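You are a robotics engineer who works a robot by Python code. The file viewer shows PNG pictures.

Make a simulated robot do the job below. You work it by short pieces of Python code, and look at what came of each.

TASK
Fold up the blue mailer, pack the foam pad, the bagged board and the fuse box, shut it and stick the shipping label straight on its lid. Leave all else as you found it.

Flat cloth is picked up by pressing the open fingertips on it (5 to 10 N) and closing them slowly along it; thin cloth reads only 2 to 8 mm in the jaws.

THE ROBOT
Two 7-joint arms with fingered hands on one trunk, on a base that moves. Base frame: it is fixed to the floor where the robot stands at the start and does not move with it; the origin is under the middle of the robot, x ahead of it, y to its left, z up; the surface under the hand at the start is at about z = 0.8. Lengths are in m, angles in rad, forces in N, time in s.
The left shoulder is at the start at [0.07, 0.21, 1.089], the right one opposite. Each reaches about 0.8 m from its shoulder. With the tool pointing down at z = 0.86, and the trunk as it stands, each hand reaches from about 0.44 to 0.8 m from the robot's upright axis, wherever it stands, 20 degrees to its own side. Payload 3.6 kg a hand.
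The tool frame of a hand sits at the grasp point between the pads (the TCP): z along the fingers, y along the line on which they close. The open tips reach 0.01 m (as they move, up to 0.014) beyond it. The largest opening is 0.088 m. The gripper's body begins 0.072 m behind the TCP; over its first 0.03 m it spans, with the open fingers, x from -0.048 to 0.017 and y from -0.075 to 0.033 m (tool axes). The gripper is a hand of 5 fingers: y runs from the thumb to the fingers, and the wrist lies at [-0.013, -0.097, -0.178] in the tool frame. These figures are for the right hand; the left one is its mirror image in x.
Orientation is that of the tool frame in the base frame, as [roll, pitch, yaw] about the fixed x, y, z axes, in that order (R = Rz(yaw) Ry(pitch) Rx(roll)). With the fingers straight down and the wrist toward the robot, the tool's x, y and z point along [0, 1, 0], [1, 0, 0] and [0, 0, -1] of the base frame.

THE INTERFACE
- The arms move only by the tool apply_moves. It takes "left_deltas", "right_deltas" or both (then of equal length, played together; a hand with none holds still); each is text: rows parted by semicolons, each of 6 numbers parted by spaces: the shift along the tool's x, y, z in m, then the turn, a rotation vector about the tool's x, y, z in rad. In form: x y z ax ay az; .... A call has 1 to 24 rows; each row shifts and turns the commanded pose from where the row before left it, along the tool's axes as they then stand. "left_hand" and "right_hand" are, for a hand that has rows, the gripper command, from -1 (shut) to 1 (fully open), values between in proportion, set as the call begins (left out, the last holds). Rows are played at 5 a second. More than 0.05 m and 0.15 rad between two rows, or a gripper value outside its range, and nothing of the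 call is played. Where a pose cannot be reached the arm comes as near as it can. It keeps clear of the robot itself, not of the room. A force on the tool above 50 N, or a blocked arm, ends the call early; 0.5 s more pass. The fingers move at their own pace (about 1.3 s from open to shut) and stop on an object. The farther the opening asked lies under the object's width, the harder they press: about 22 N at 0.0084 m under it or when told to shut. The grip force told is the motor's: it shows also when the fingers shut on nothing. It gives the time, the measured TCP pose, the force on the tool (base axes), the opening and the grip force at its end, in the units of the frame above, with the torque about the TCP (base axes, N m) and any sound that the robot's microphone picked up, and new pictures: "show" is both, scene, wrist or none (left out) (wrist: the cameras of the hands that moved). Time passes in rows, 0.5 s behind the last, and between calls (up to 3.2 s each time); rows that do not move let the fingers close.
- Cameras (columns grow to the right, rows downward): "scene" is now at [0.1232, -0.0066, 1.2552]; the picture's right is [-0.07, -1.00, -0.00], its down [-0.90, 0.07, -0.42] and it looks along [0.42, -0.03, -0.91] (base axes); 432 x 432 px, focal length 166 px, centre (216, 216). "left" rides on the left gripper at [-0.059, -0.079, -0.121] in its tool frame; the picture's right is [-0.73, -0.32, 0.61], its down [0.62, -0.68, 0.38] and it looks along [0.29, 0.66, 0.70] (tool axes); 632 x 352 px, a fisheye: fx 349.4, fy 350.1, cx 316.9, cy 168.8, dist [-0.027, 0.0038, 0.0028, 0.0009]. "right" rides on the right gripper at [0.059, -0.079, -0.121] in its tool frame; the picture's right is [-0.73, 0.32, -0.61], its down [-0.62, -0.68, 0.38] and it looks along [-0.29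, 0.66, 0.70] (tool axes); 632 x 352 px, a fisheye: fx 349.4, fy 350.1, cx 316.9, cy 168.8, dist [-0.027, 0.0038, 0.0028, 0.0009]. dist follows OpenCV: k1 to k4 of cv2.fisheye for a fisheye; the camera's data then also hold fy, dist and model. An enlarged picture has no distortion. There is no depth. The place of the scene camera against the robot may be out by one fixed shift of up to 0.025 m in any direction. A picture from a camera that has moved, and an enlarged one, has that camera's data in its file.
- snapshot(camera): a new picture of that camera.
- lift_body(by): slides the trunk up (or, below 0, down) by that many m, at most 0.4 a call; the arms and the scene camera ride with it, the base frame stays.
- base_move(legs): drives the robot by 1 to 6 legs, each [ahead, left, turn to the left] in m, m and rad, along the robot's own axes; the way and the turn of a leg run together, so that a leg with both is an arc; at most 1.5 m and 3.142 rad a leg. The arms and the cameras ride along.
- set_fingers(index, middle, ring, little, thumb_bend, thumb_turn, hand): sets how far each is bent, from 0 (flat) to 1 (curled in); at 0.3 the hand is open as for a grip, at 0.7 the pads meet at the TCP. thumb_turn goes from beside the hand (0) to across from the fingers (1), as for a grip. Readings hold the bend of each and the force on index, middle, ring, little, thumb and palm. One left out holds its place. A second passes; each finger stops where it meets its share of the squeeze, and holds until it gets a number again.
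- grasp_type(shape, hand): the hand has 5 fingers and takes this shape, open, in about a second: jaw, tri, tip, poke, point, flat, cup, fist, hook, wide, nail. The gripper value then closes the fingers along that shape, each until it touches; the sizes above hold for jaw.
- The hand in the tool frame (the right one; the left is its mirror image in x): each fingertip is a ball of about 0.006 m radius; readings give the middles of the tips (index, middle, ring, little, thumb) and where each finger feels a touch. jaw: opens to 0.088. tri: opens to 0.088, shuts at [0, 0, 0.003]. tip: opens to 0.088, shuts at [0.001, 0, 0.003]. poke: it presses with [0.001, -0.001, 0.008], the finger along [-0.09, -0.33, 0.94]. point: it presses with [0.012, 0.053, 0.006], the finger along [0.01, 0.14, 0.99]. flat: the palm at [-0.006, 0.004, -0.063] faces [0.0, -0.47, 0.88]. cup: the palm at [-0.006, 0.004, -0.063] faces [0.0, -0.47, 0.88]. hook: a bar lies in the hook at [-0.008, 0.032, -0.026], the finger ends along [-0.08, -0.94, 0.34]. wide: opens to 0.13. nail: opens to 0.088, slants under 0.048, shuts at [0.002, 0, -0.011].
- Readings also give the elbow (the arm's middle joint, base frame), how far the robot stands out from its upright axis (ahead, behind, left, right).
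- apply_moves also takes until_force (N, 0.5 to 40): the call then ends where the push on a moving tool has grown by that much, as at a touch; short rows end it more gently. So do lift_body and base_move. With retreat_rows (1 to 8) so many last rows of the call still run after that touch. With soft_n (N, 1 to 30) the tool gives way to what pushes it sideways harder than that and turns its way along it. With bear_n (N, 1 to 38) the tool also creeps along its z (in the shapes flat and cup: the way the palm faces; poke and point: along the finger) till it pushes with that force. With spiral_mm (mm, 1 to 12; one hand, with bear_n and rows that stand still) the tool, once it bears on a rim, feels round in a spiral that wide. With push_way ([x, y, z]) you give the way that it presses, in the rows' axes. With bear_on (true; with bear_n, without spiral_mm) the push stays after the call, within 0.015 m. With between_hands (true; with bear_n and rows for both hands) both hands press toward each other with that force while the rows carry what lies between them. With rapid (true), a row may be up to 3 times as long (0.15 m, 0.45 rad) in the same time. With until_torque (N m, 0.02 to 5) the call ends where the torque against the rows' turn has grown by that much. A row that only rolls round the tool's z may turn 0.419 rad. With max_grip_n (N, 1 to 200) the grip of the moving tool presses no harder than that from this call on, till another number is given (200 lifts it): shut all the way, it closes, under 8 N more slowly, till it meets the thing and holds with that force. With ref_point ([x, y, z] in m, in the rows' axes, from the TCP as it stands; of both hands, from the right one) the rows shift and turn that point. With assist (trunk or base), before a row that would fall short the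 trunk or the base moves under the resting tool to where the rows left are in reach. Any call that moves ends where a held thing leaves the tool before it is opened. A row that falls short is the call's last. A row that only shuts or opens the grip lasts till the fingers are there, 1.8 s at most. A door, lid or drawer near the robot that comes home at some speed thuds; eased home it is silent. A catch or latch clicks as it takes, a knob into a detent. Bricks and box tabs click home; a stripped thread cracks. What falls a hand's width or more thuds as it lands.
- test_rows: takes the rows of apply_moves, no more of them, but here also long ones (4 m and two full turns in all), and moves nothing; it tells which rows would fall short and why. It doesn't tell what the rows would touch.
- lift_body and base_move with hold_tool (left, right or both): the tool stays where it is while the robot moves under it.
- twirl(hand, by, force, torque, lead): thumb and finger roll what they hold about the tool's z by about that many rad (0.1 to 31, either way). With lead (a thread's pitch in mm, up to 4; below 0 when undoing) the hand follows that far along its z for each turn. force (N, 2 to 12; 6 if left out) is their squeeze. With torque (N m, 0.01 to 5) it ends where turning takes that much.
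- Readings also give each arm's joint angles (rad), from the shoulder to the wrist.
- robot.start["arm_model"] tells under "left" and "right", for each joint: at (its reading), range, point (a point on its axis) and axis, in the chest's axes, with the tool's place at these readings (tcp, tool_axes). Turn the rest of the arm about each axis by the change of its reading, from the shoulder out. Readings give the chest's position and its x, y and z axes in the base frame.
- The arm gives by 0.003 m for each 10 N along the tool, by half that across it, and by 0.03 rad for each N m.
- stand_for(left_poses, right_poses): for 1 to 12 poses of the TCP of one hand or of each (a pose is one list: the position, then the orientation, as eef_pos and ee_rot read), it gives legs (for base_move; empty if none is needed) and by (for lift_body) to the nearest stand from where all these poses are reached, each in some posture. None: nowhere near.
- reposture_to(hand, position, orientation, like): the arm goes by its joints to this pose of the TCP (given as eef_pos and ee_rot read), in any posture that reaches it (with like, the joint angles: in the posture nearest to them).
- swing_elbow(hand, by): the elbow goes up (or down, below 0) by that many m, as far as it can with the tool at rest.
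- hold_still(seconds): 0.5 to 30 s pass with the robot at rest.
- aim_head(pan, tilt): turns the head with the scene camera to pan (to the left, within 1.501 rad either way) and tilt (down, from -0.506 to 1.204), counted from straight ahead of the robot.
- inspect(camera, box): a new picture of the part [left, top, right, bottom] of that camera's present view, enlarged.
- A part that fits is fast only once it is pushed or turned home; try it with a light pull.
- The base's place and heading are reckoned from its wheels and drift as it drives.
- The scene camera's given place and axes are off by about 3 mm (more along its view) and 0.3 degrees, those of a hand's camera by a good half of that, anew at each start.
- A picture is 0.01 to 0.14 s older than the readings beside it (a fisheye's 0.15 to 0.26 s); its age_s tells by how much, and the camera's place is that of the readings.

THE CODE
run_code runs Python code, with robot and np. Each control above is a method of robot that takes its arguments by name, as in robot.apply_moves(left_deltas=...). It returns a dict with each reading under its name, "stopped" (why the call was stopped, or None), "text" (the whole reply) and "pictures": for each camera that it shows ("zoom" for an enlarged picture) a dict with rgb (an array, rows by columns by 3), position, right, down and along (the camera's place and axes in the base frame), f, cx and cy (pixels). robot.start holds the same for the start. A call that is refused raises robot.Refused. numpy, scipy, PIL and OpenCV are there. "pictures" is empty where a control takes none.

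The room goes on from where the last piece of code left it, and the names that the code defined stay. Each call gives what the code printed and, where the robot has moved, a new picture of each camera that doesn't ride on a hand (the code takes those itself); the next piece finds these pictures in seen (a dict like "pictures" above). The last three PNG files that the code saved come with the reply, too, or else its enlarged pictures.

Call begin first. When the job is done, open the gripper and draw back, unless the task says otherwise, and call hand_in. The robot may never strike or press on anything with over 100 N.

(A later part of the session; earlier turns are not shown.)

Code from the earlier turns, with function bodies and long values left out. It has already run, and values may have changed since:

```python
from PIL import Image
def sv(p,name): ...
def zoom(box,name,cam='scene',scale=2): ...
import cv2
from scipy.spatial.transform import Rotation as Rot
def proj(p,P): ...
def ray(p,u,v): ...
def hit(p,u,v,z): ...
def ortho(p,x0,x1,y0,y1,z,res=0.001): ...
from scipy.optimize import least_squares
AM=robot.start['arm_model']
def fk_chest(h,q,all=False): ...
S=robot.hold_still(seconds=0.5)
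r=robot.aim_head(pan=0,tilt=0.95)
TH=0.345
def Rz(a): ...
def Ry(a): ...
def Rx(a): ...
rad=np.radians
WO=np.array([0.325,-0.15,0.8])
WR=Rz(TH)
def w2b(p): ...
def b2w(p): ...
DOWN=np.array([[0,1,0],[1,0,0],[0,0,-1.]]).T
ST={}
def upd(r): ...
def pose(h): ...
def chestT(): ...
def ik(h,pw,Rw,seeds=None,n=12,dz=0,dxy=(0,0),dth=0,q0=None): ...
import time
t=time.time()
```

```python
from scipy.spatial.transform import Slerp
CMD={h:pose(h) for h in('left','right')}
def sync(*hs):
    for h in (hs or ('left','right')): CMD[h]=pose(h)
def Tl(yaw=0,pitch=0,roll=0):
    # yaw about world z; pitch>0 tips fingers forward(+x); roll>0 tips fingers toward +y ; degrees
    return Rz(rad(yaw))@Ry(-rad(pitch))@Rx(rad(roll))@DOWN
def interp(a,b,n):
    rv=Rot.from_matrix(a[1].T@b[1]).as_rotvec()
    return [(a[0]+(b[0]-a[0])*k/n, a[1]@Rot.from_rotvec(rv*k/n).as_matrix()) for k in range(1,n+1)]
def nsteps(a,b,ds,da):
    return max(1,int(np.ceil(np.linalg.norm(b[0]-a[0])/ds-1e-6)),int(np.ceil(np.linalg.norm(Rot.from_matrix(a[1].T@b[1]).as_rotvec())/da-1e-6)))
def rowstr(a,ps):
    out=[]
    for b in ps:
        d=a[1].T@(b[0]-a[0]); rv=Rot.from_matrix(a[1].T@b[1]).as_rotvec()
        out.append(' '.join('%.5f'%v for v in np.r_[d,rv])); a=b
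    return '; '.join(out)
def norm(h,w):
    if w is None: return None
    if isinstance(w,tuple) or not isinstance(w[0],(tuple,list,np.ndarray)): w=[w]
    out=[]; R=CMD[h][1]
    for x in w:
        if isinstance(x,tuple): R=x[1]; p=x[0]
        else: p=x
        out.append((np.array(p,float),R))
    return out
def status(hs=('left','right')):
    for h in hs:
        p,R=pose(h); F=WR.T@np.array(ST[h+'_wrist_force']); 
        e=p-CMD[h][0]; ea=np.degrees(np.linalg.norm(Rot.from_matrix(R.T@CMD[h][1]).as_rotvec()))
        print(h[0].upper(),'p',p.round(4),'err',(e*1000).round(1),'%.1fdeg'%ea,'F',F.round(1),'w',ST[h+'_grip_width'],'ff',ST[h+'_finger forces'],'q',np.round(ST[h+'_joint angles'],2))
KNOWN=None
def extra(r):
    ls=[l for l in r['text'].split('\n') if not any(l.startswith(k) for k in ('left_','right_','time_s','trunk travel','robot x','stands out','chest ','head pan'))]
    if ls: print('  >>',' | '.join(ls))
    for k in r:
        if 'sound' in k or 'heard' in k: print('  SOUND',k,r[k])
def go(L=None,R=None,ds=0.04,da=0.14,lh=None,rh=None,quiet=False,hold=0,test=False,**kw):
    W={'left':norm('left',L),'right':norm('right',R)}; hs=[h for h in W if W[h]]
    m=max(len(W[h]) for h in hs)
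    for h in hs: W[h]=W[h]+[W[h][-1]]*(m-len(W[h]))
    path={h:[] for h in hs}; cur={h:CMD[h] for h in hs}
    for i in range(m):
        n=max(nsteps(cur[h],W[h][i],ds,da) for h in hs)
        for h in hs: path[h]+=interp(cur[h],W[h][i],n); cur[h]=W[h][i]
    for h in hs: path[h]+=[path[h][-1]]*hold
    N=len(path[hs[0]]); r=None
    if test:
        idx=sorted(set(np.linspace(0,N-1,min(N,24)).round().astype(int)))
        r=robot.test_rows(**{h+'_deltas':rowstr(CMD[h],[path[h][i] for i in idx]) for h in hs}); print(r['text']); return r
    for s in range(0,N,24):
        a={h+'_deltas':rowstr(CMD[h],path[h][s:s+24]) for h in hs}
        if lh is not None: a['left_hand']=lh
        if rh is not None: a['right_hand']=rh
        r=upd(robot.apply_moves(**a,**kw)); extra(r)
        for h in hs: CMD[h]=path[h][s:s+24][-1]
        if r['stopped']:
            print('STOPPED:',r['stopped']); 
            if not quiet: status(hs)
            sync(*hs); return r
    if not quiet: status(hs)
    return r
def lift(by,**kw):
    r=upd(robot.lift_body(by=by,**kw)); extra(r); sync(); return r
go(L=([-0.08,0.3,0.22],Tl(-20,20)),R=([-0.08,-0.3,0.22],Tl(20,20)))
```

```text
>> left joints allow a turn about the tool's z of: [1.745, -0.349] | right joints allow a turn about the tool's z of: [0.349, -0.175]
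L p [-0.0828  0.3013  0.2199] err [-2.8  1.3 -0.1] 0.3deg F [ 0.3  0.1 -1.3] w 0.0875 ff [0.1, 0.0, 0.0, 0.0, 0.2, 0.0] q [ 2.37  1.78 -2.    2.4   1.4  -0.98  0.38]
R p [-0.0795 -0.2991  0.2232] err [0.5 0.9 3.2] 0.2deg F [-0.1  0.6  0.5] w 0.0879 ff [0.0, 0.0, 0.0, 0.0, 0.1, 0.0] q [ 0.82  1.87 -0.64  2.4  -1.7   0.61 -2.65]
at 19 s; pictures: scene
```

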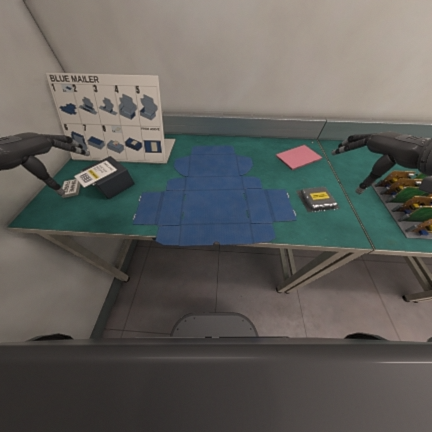

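```python
SHIFT=np.zeros(3)  # scene camera correction in W
def wcam(p,scene=False):
    q=dict(p); q['position']=b2w(p['position'])+(SHIFT if scene else 0)
    for k in('right','down','along'): q[k]=WR.T@p[k]
    return q
def snap(cam): return wcam(robot.snapshot(camera=cam)['pictures'][cam],cam=='scene')
def zm(box,cam='scene'): return wcam(robot.inspect(camera=cam,box=[int(round(b)) for b in box])['pictures']['zoom'],cam=='scene')
def zat(P,half,cam='scene',base=None):
    base=base or snap(cam); u,v=proj(base,P); H,Wd=base['rgb'].shape[:2]
    hv=half; hu=half*Wd/H
    u=np.clip(u,hu,Wd-hu); v=np.clip(v,hv,H-hv)
    return zm([u-hu,v-hv,u+hu,v+hv],cam)
def save(p,name,scale=2,gain=1.0,marks=None):
    a=np.clip(p['rgb']*float(gain),0,255).astype(np.uint8); a=cv2.resize(a,None,fx=scale,fy=scale,interpolation=cv2.INTER_CUBIC)
    if marks is not None:
        for m in marks:
            uv=(proj(p,np.atleast_2d(np.array(m,float)))+0.5)*scale-0.5
            if len(uv)==1: cv2.circle(a,tuple(uv[0].round().astype(int).tolist()),3,(255,255,0),1)
            else: cv2.polylines(a,[uv.round().astype(np.int32)],False,(255,255,0),1,cv2.LINE_AA)
    Image.fromarray(a).save(name)
def omap(ps,x0,x1,y0,y1,z,res,name,gain=1.5,grid=0.05):
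    xs=np.arange(x1,x0,-res); ys=np.arange(y1,y0,-res)
    X,Y=np.meshgrid(xs,ys,indexing='ij'); P=np.stack([X,Y,np.full_like(X,z)],-1)
    out=np.zeros(X.shape+(3,),np.uint8)
    for p in ps:
        uv=proj(p,P).astype(np.float32); H,Wd=p['rgb'].shape[:2]
        m=(uv[...,0]>1)&(uv[...,0]<Wd-2)&(uv[...,1]>1)&(uv[...,1]<H-2)&(((P-p['position'])@p['along'])>0)
        o=cv2.remap(p['rgb'].astype(np.uint8),uv[...,0],uv[...,1],cv2.INTER_CUBIC); out[m]=o[m]
    out=np.clip(out*float(gain),0,255).astype(np.uint8)
    if grid:
        for x in np.arange(np.ceil(x0/grid)*grid,x1,grid):
            v=int(round((x1-x)/res)); cv2.putText(out,'%.2f'%x,(0,v),0,0.4,(255,255,0))
            for y in np.arange(np.ceil(y0/grid)*grid,y1,grid):
                u=int(round((y1-y)/res)); cv2.drawMarker(out,(u,v),(255,255,0),cv2.MARKER_CROSS,5)
        for y in np.arange(np.ceil(y0/grid)*grid,y1,grid): cv2.putText(out,'%.2f'%y,(int((y1-y)/res)-12,10),0,0.4,(255,255,0))
    Image.fromarray(out).save(name); return out
b=snap('scene')
ps=[b]+[zat([x,y,0],45,base=b) for x in(0.25,-0.03) for y in(0.16,-0.16)]
omap(ps,-0.2,0.45,-0.35,0.35,0.002,0.0006,'a.png');
```

```text
at 19 s; pictures: a.png
```

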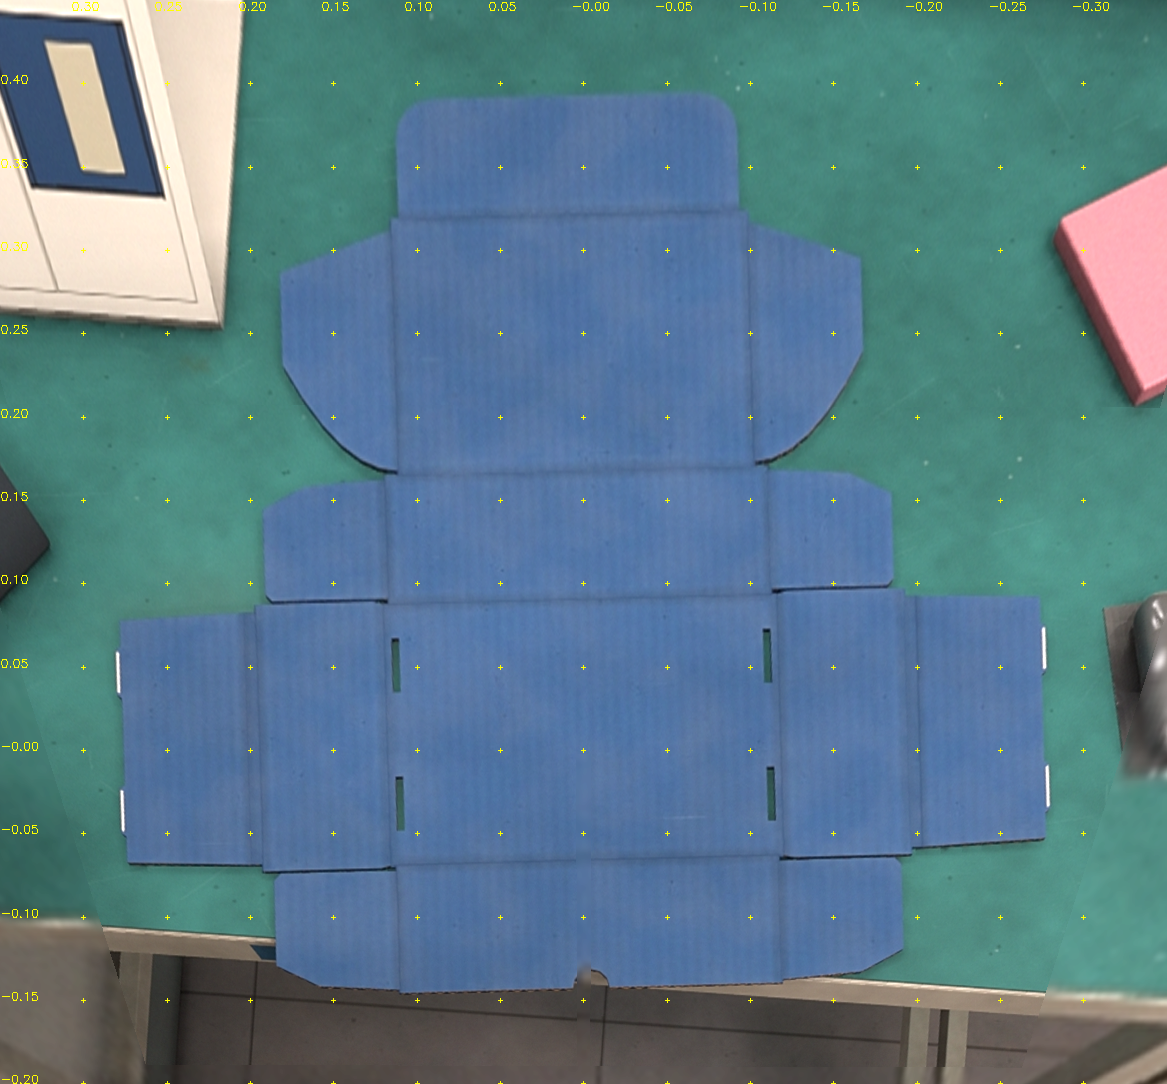

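```python
Rv=Tl(70,25)
go(R=([-0.05,-0.05,0.2],Rv),test=True)
go(R=([-0.05,-0.05,0.2],Rv))
def shape(h,s):
    r=upd(robot.grasp_type(shape=s,hand=h)); extra(r); return r
ims=[]
for s in ['jaw','point','poke','nail','flat','hook']:
    shape('right',s); print(s,ST['right_bend'],ST['right_fingertips'])
    p=zat([-0.06,-0.09,0.23],45); ims.append(np.clip(p['rgb']*1.6,0,255).astype(np.uint8))
Image.fromarray(np.vstack([np.hstack(ims[:3]),np.hstack(ims[3:])])).save('a.png')
```

```text
every row is in reach
right fingertips at the last pose, as now bent (base frame): [[0.29, -0.168, 1.02], [0.304, -0.167, 1.019], [0.318, -0.168, 1.022], [0.331, -0.177, 1.036], [0.294, -0.258, 0.979]]
  >> right joints allow a turn about the tool's z of: [1.745, -0.698]
R p [-0.0493 -0.0475  0.1985] err [ 0.7  2.5 -1.5] 0.4deg F [ 0.1 -0.4 -0.7] w 0.0879 ff [0.0, 0.0, 0.1, 0.0, 0.1, 0.0] q [-0.65  2.48  0.53  2.13 -2.28 -0.26 -2.09]
jaw [0.3, 0.3, 0.3, 0.3, 0.3, 0.97] [[0.0057, 0.0488, 0.0019], [-0.0089, 0.0498, 0.003], [-0.0226, 0.0506, 0.0002], [-0.0359, 0.0478, -0.0153], [0.0, -0.0499, 0.0008]]
point [0.26, 0.96, 0.97, 0.95, 0.97, 0.59] [[0.0119, 0.0557, -0.0011], [-0.0087, -0.0063, -0.0433], [-0.0215, -0.0075, -0.0487], [-0.0318, -0.0087, -0.0517], [0.0149, 0.028, -0.0225]]
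poke [0.67, 0.91, 0.93, 0.92, 1.0, 0.95] [[0.0017, 0.0059, 0.0044], [-0.0065, -0.0029, -0.0379], [-0.0207, -0.0061, -0.0439], [-0.0324, -0.0078, -0.0465], [0.0081, 0.0008, -0.0328]]
nail [0.32, 0.93, 0.95, 0.96, 0.35, 0.99] [[-0.0002, 0.0459, 0.0029], [-0.0062, -0.003, -0.0405], [-0.0211, -0.0067, -0.0465], [-0.0307, -0.0075, -0.0525], [0.0003, -0.0473, 0.0024]]
flat [0.03, 0.01, 0.08, 0.18, 0.71, 0.23] [[0.0089, 0.077, -0.0153], [-0.0086, 0.087, -0.0131], [-0.0274, 0.0748, -0.0135], [-0.0445, 0.055, -0.0227], [0.0411, 0.0419, -0.037]]
hook [0.59, 0.49, 0.53, 0.63, 0.33, 0.15] [[0.007, 0.0278, -0.0144], [-0.0087, 0.0329, -0.0064], [-0.0234, 0.0301, -0.0109], [-0.0399, 0.0211, -0.0242], [0.0398, 0.0435, -0.0361]]
at 30 s; pictures: scene, a.png
```

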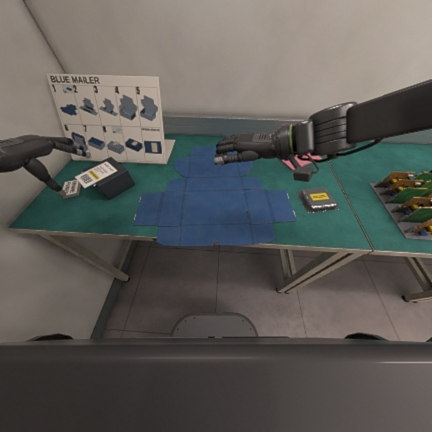

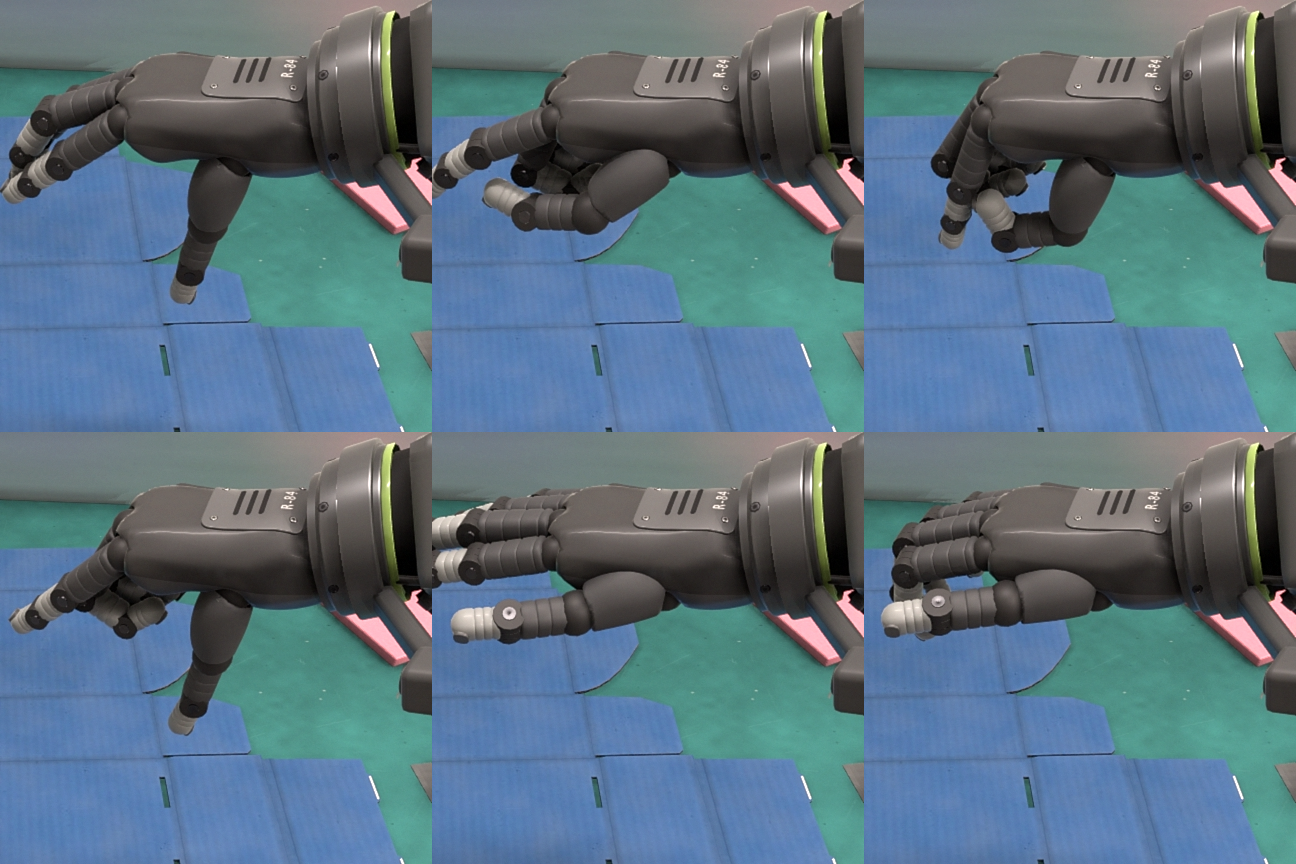

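```python
def tips(h):
    p,R=pose(h); return p+np.array(ST[h+'_fingertips'])@R.T
shape('right','nail')
go(R=CMD['right'],rh=-0.5,hold=6)
print(ST['right_fingertips'],ST['right_bend'])
p=zat(CMD['right'][0],22); save(p,'a.png',gain=1.6,marks=list(tips('right')))
c=snap('right'); p=zat(CMD['right'][0],60,cam='right'); save(p,'b.png',gain=1.5,marks=list(tips('right')))
save(c,'c.png',gain=1.5)
```

```text
>> right joints allow a turn about the tool's z of: [1.745, -0.698]
R p [-0.0493 -0.0482  0.1974] err [ 0.7  1.8 -2.6] 0.4deg F [-0.1  0.3 -0.3] w 0.0225 ff [0.0, 0.1, 0.0, 0.1, 0.0, 0.0] q [-0.65  2.48  0.53  2.13 -2.28 -0.26 -2.09]
[[0.0021, 0.0166, -0.0111], [-0.0088, -0.0033, -0.0393], [-0.0208, -0.0067, -0.0461], [-0.031, -0.0066, -0.0525], [0.0011, -0.0178, -0.0118]] [0.71, 0.93, 0.95, 0.96, 0.5, 1.0]
at 34 s; pictures: scene, a.png, b.png, c.png
```

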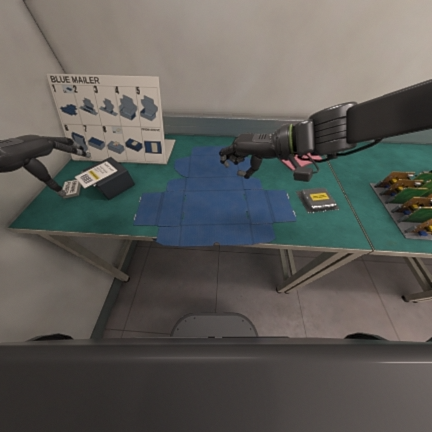

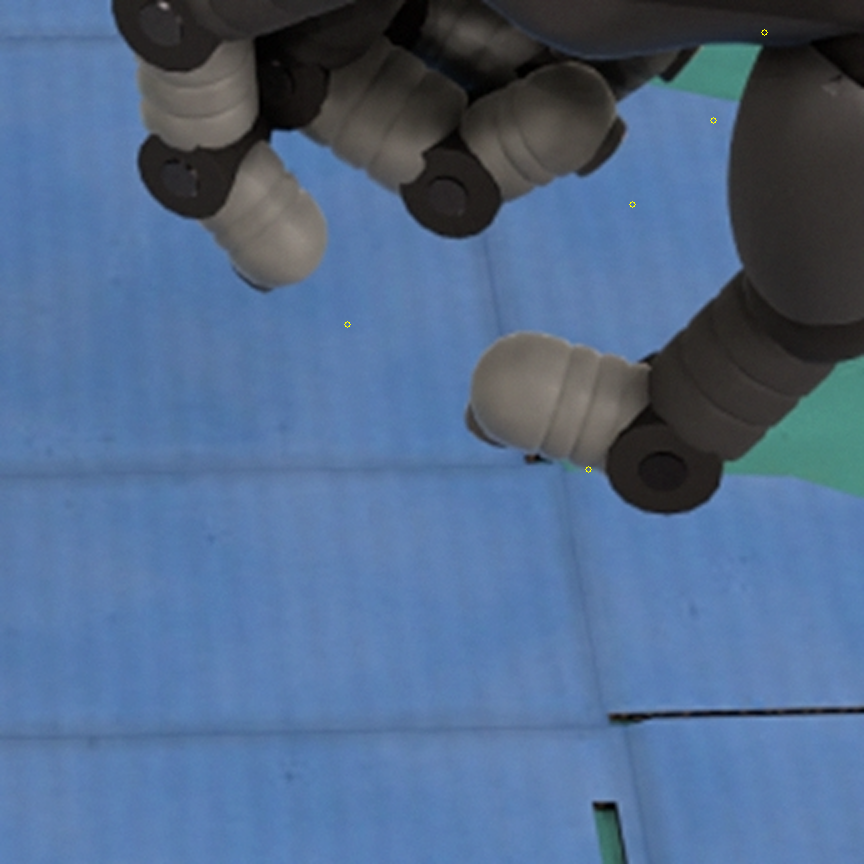

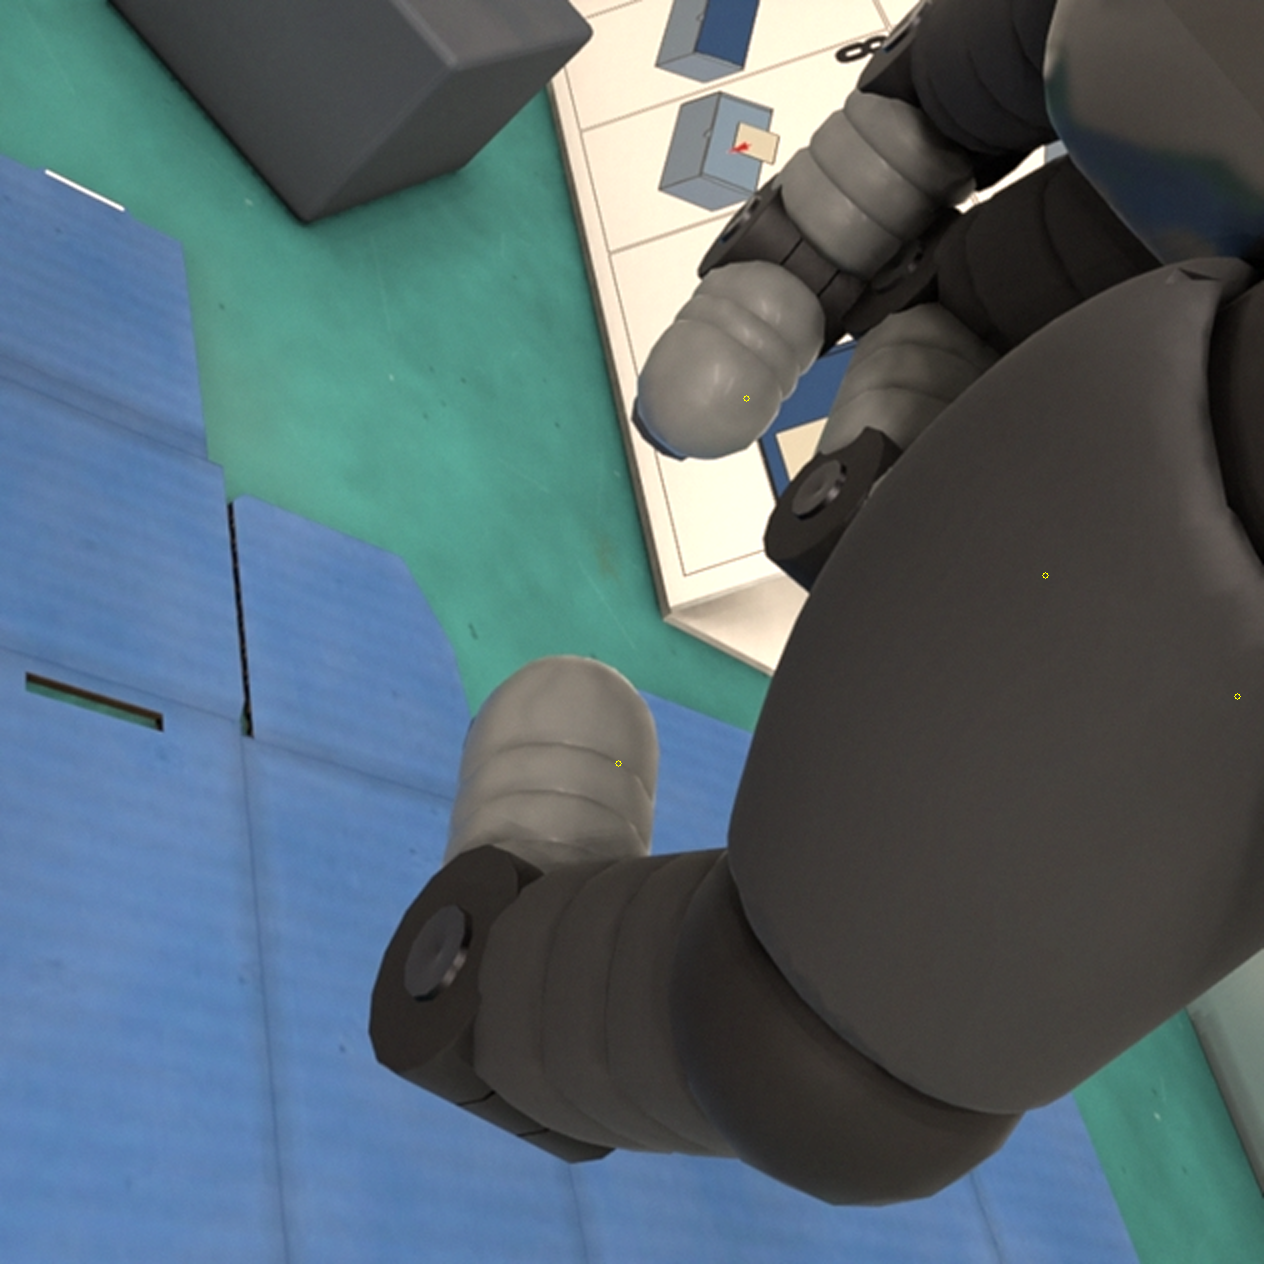

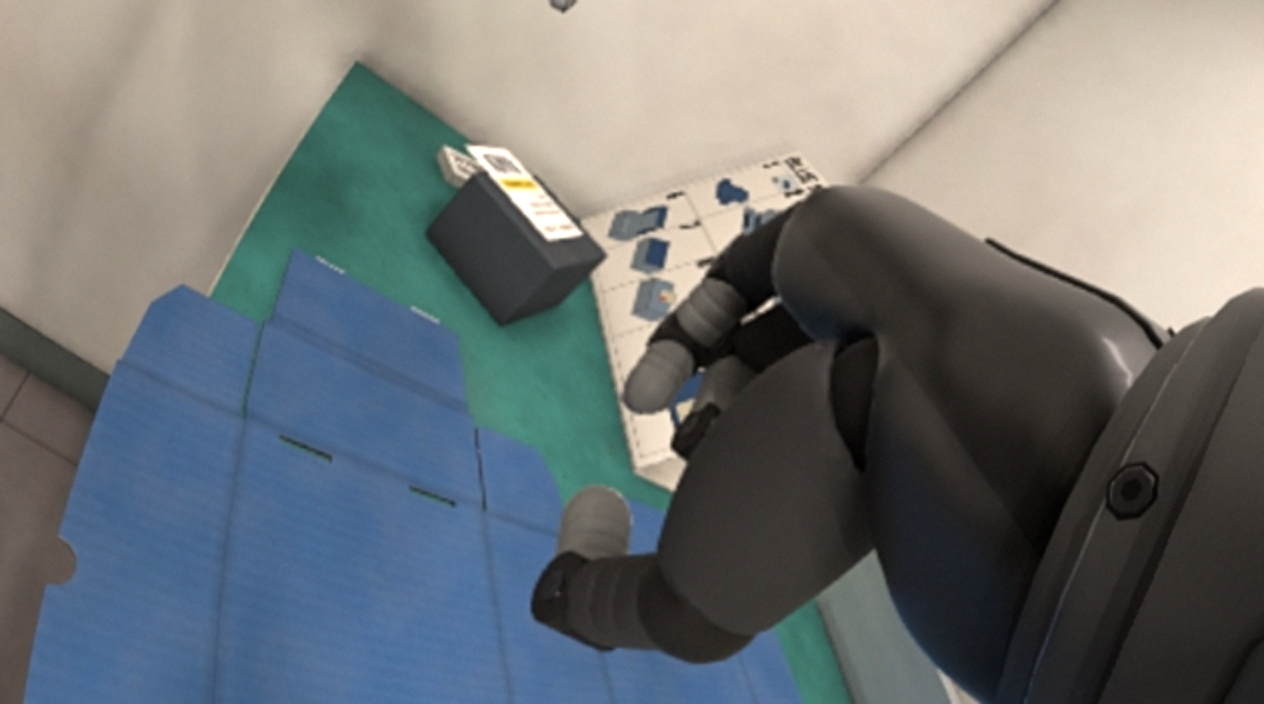

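```python
CAL=[]
p=zat(CMD['right'][0],22); T=tips('right'); CAL+=[(p,T[0],(283,243)),(p,T[4],(520,383))]
shape('right','poke'); shape('left','poke')
go(L=([-0.06,0.3,0.1],Tl(-60,10)),R=([-0.09,-0.27,0.06],Tl(45,10)))
pL=zat(tips('left')[0],14); save(pL,'a.png',gain=1.6,marks=list(tips('left'))); TL=tips('left')
pR=zat(tips('right')[0],14); save(pR,'b.png',gain=1.6,marks=list(tips('right'))); TR=tips('right')
go(R=[-0.09,-0.27,-0.01],until_force=3,ds=0.01)
print(tips('right')[0],ST['right_fingertips'][0])
print(ST['text'])
```

```text
>> left joints allow a turn about the tool's z of: [1.222, -2.443] | right joints allow a turn about the tool's z of: [0.873, -1.047]
L p [-0.0598  0.3008  0.1016] err [0.2 0.8 1.6] 0.1deg F [0.5 0.1 0.4] w 0.0001 ff [0.0, 0.0, 0.0, 0.0, 0.1, 0.1] q [ 2.24  1.51 -2.35  1.96  2.17 -0.83 -0.89]
R p [-0.0947 -0.2716  0.0626] err [-4.7 -1.6  2.6] 0.2deg F [-1.2  0.6  0.3] w 0.0 ff [0.0, 0.1, 0.1, 0.0, 0.0, 0.0] q [-0.34  2.15 -0.24  2.26 -2.45 -0.1  -2.24]
  >> right joints allow a turn about the tool's z of: [6.283, -1.222] | stopped in row 7 (right hand): the force on the tool changed by as much as was asked; the commanded pose now lies on the row's line, as far along as the tool got
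STOPPED: stopped in row 7 (right hand): the force on the tool changed by as much as was asked; the commanded pose now lies on the row's line, as far along as the tool got
R p [-0.0893 -0.2689  0.0081] err [ 0.7  1.1 18.1] 0.3deg F [ 0.3 -1.   1. ] w 0.0 ff [1.3, 0.0, 0.0, 0.1, 0.0, 0.1] q [-0.61  1.98 -0.04  2.19 -2.51  0.   -2.32]
[-0.0913 -0.2683  0.0059] [0.0018, -0.0013, 0.002]
time_s: 42.0
left_eef_pos: [0.1672, 0.1128, 0.9015]
left_ee_rot: [2.966, 0.001, 0.867]
left_wrist_force: [-0.8, -0.4, -0.9]
left_wrist_torque: [-0.02, -0.01, 0.01]
left_grip_width: 0.0001
left_gripper_force: 0.0
left_shape: poke
left_bend: [0.71, 0.93, 0.95, 0.96, 1.0, 1.0]
left_finger forces: [0.1, 0.0, 0.0, 0.0, 0.0, 0.0]
left_fingertips: [[-0.0023, -0.0014, 0.0021], [0.0066, -0.0026, -0.0402], [0.0212, -0.0058, -0.0462], [0.0322, -0.0077, -0.052], [-0.0047, -0.0033, -0.0342]]
left_joint angles: [2.241, 1.51, -2.351, 1.96, 2.169, -0.827, -0.885]
left_elbow: [-0.2122, 0.1991, 1.0941]
right_eef_pos: [0.3319, -0.4333, 0.8081]
right_ee_rot: [2.97, 0.001, 2.697]
right_wrist_force: [0.6, -0.9, 1.0]
right_wrist_torque: [-0.01, 0.0, 0.01]
right_grip_width: 0.0
right_gripper_force: 0.1
right_shape: poke
right_bend: [0.71, 0.93, 0.95, 0.96, 1.0, 1.0]
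right_finger forces: [1.3, 0.0, 0.0, 0.1, 0.0, 0.1]
right_fingertips: [[0.0018, -0.0013, 0.002], [-0.0073, -0.0031, -0.04], [-0.0213, -0.0057, -0.0468], [-0.0317, -0.0064, -0.0519], [0.0051, -0.0031, -0.034]]
right_touch: [[0.0038, 0.0022, 0.0089], -, -, -, -]
right_joint angles: [-0.614, 1.979, -0.042, 2.187, -2.512, 0.002, -2.316]
right_elbow: [0.1704, -0.7313, 1.1672]
right joints allow a turn about the tool's z of: [6.283, -1.222]
trunk travel left (down, up): [-0.623, 0.317]
robot x, y, heading: [-0.1487, -0.325, 0.34]
stands out: [0.491, 0.267, 0.579, 0.569]
chest position: [-0.1472, -0.3219, 1.087]
chest axes: [[0.9416, 0.3366, -0.0018], [-0.3366, 0.9416, -0.0003], [0.0016, 0.0008, 1.0]]
head pan, tilt: [-0.002, 0.951]
stopped in row 7 (right hand): the force on the tool changed by as much as was asked; the commanded pose now lies on the row's line, as far along as the tool got
at 42 s; pictures: scene, a.png, b.png
```

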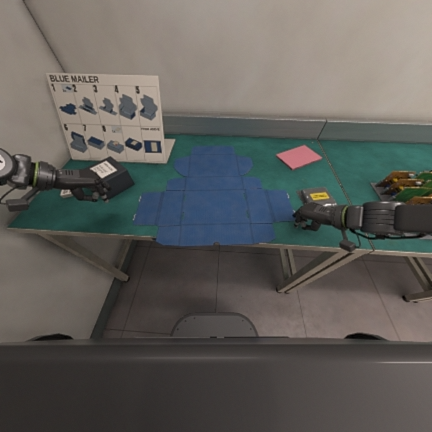

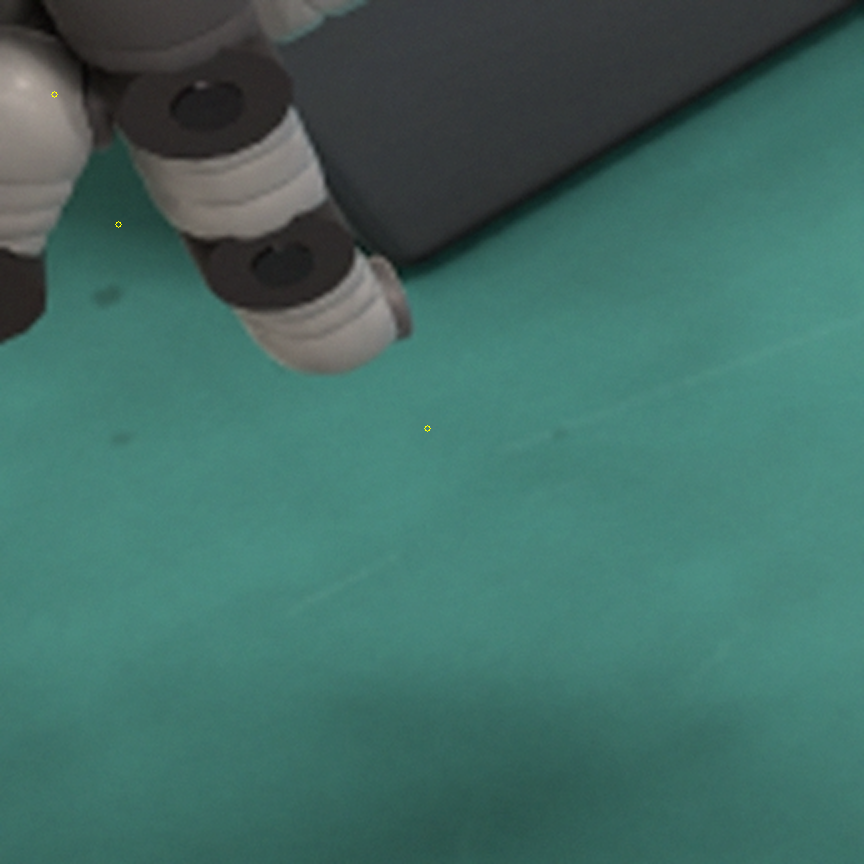

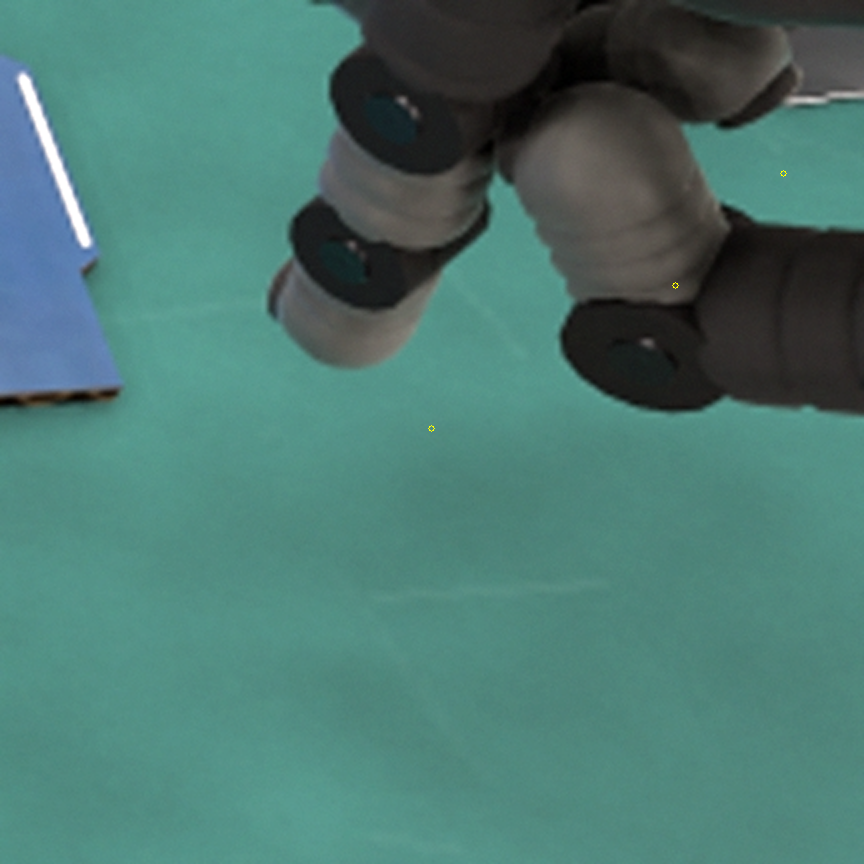

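```python
CAL+=[(pL,TL[0],(327,303))]
go(R=[-0.09,-0.27,0.06],hold=4)
pR=zat(tips('right')[0],14); save(pR,'b.png',gain=1.6,marks=list(tips('right'))); TR=tips('right')
def fitshift(CAL):
    def f(s):
        o=[]
        for p,T,uv in CAL:
            q=dict(p); q['position']=p['position']+s
            o+=list((proj(q,T)-(np.array(uv)+0.5)/2+0.5)/p['f']*500)
        return np.array(o)
    o=least_squares(f,np.zeros(3)); print(o.x,o.fun); return o.x
fitshift(CAL+[(pR,TR[0],(350,298))])
```

```text
>> right joints allow a turn about the tool's z of: [1.047, -1.047]
R p [-0.089  -0.2709  0.0599] err [ 1.  -0.9 -0.1] 0.0deg F [ 0.3  0.4 -0.6] w 0.0 ff [0.1, 0.1, 0.0, 0.0, 0.1, 0.1] q [-0.38  2.14 -0.2   2.24 -2.44 -0.08 -2.24]
[-0.0086 -0.0083 -0.0064] [-0.7837 -1.29   -0.0094 -0.3592  0.8034  0.9779  0.164   1.054 ]
at 43 s; pictures: scene, b.png
```

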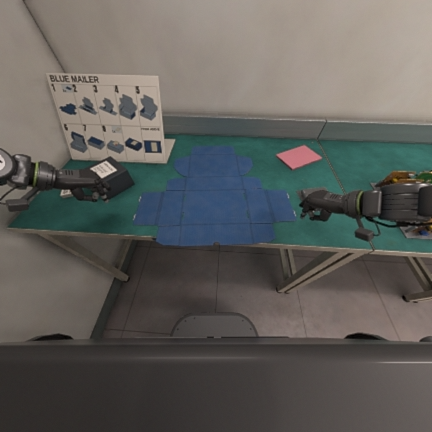

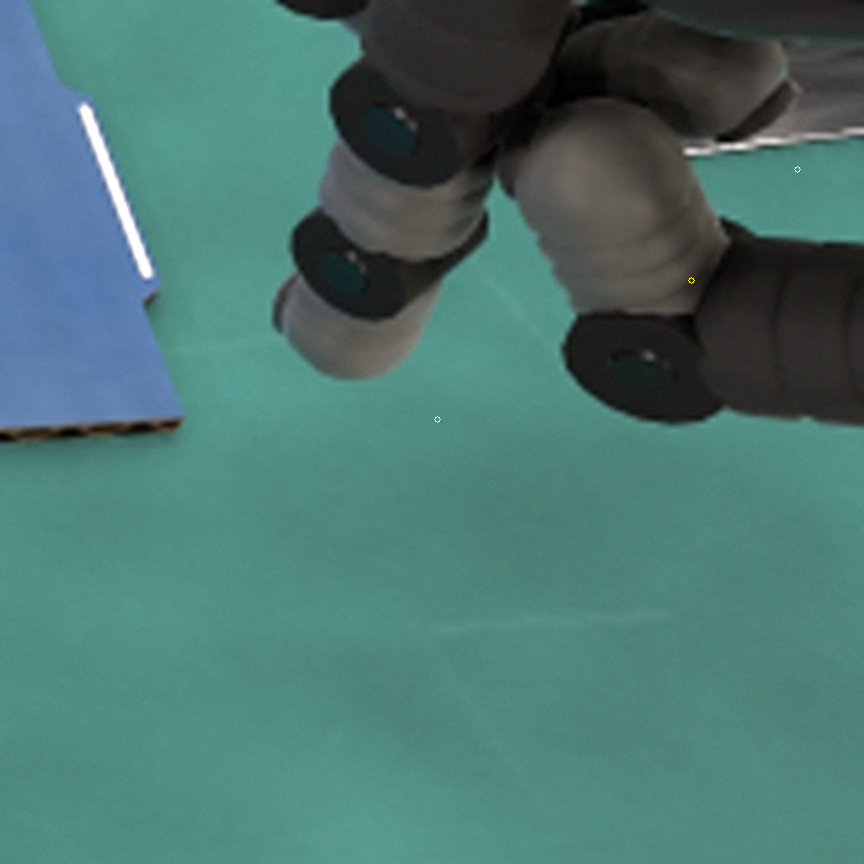

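```python
SHIFT=fitshift(CAL+[(pR,TR[0],(353,311))])
c=snap('right'); save(c,'a.png',gain=1.4)
p=zat([-0.04,-0.25,0],50,cam='right'); save(p,'b.png',gain=1.5)
p=zat([-0.04,0.25,0],50,cam='left'); save(p,'c.png',gain=1.5)
print(c['position'])
```

```text
[-0.0081 -0.0083 -0.0065] [-0.6887 -1.0516  0.1267 -0.0983  0.5344  1.2792  0.1549  0.1165]
[-0.2007 -0.2961  0.1654]
at 43 s; pictures: a.png, b.png, c.png
```

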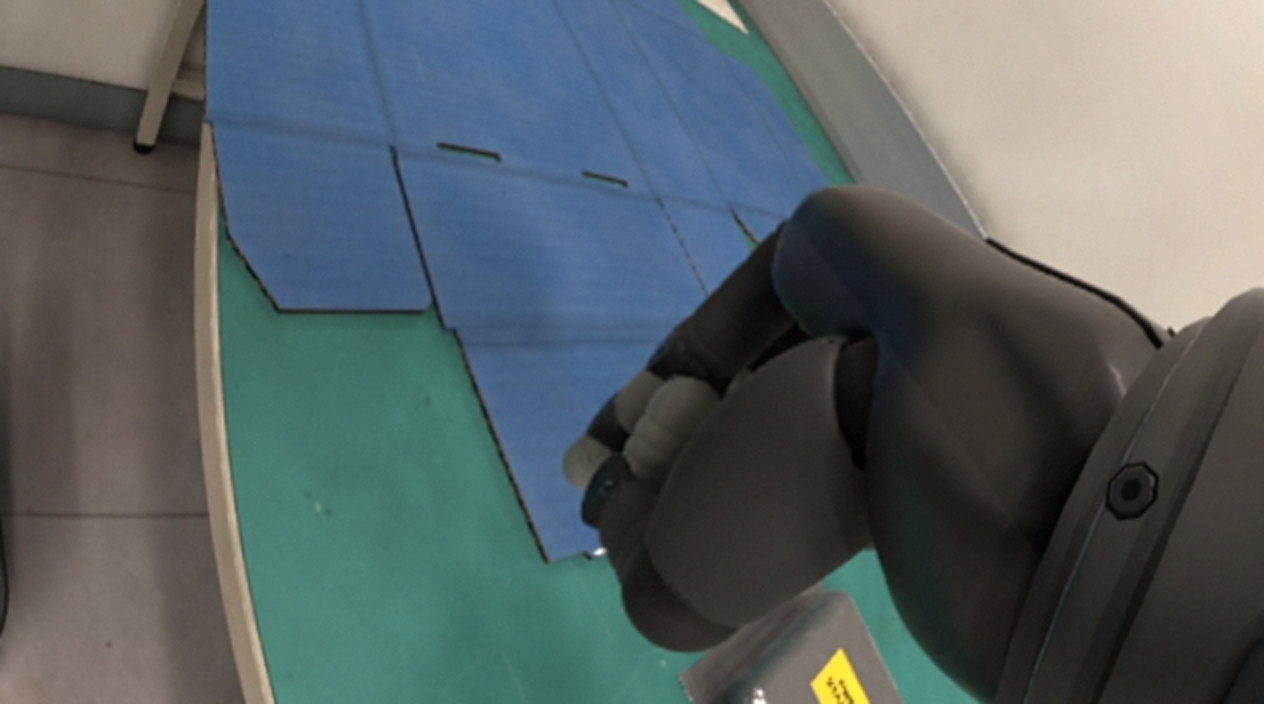

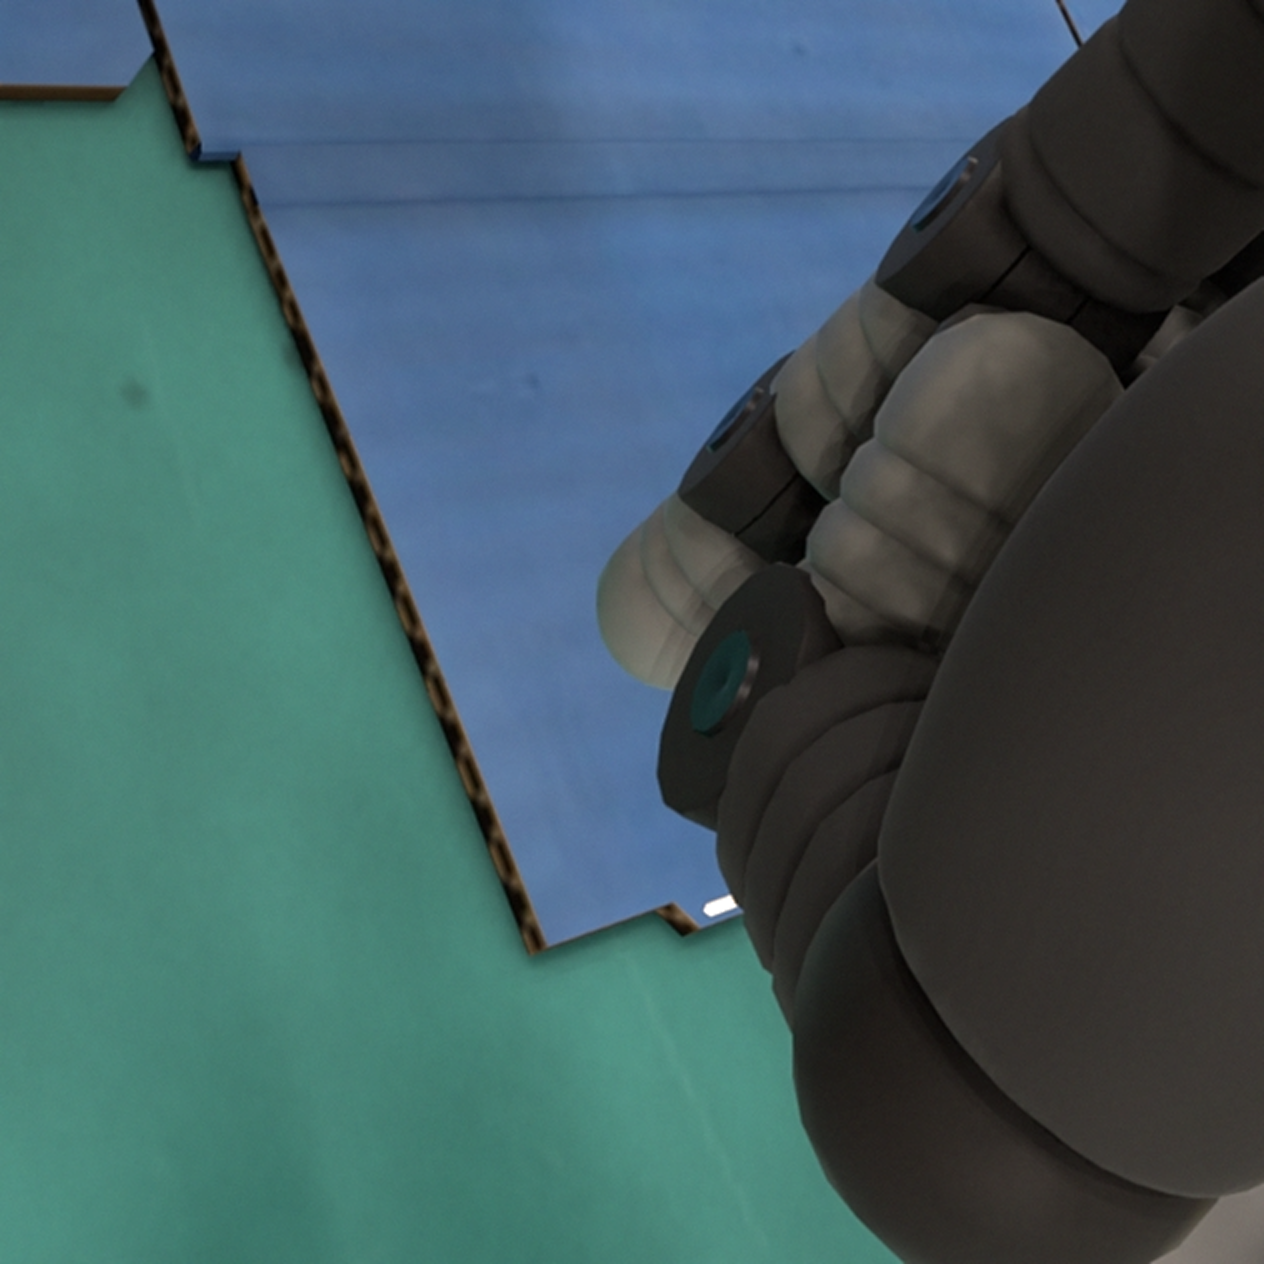

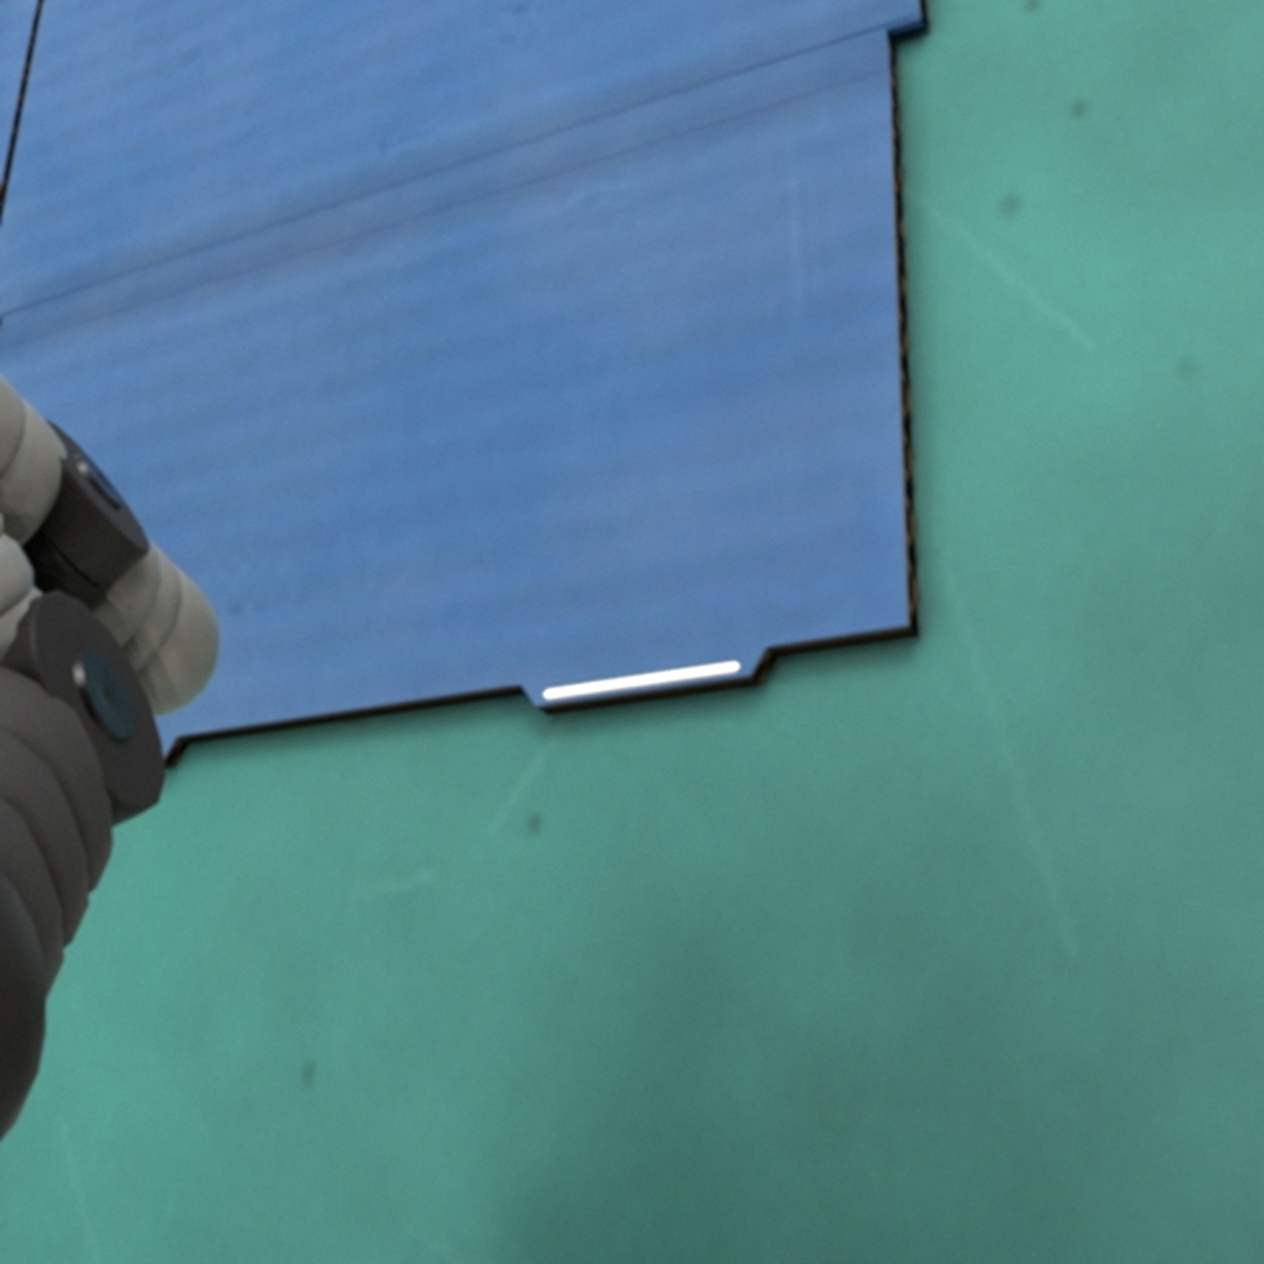

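```python
cR=snap('right'); cL=snap('left')
go(L=([-0.08,0.33,0.2],Tl(-60,10)),R=([-0.09,-0.35,0.16],Tl(45,10)),hold=3)
b=snap('scene')
ps=[b]+[zat([x,y,0],45,base=b) for x in(0.25,-0.03) for y in(0.16,-0.16)]
omap(ps,-0.18,0.42,-0.32,0.32,0.0025,0.0005,'a.png');
omap([cR],-0.18,0.12,-0.32,0.0,0.0025,0.0005,'b.png');
omap([cL],-0.18,0.12,0,0.32,0.0025,0.0005,'c.png');
```

```text
>> left joints allow a turn about the tool's z of: [0.524, -1.396] | right joints allow a turn about the tool's z of: [3.142, -1.047]
L p [-0.0806  0.3323  0.203 ] err [-0.6  2.3  3. ] 0.1deg F [ 1.  -0.4 -0.8] w 0.0001 ff [0.0, 0.1, 0.1, 0.0, 0.0, 0.0] q [ 2.39  1.6  -2.13  1.92  2.18 -1.18 -0.74]
R p [-0.0907 -0.3495  0.1589] err [-0.7  0.5 -1.1] 0.4deg F [-0.9 -0.2 -0.1] w 0.0 ff [0.0, 0.0, 0.0, 0.0, 0.0, 0.0] q [-0.13  2.5  -0.54  2.08 -2.5  -0.62 -2.03]
at 45 s; pictures: scene, a.png, b.png, c.png
```

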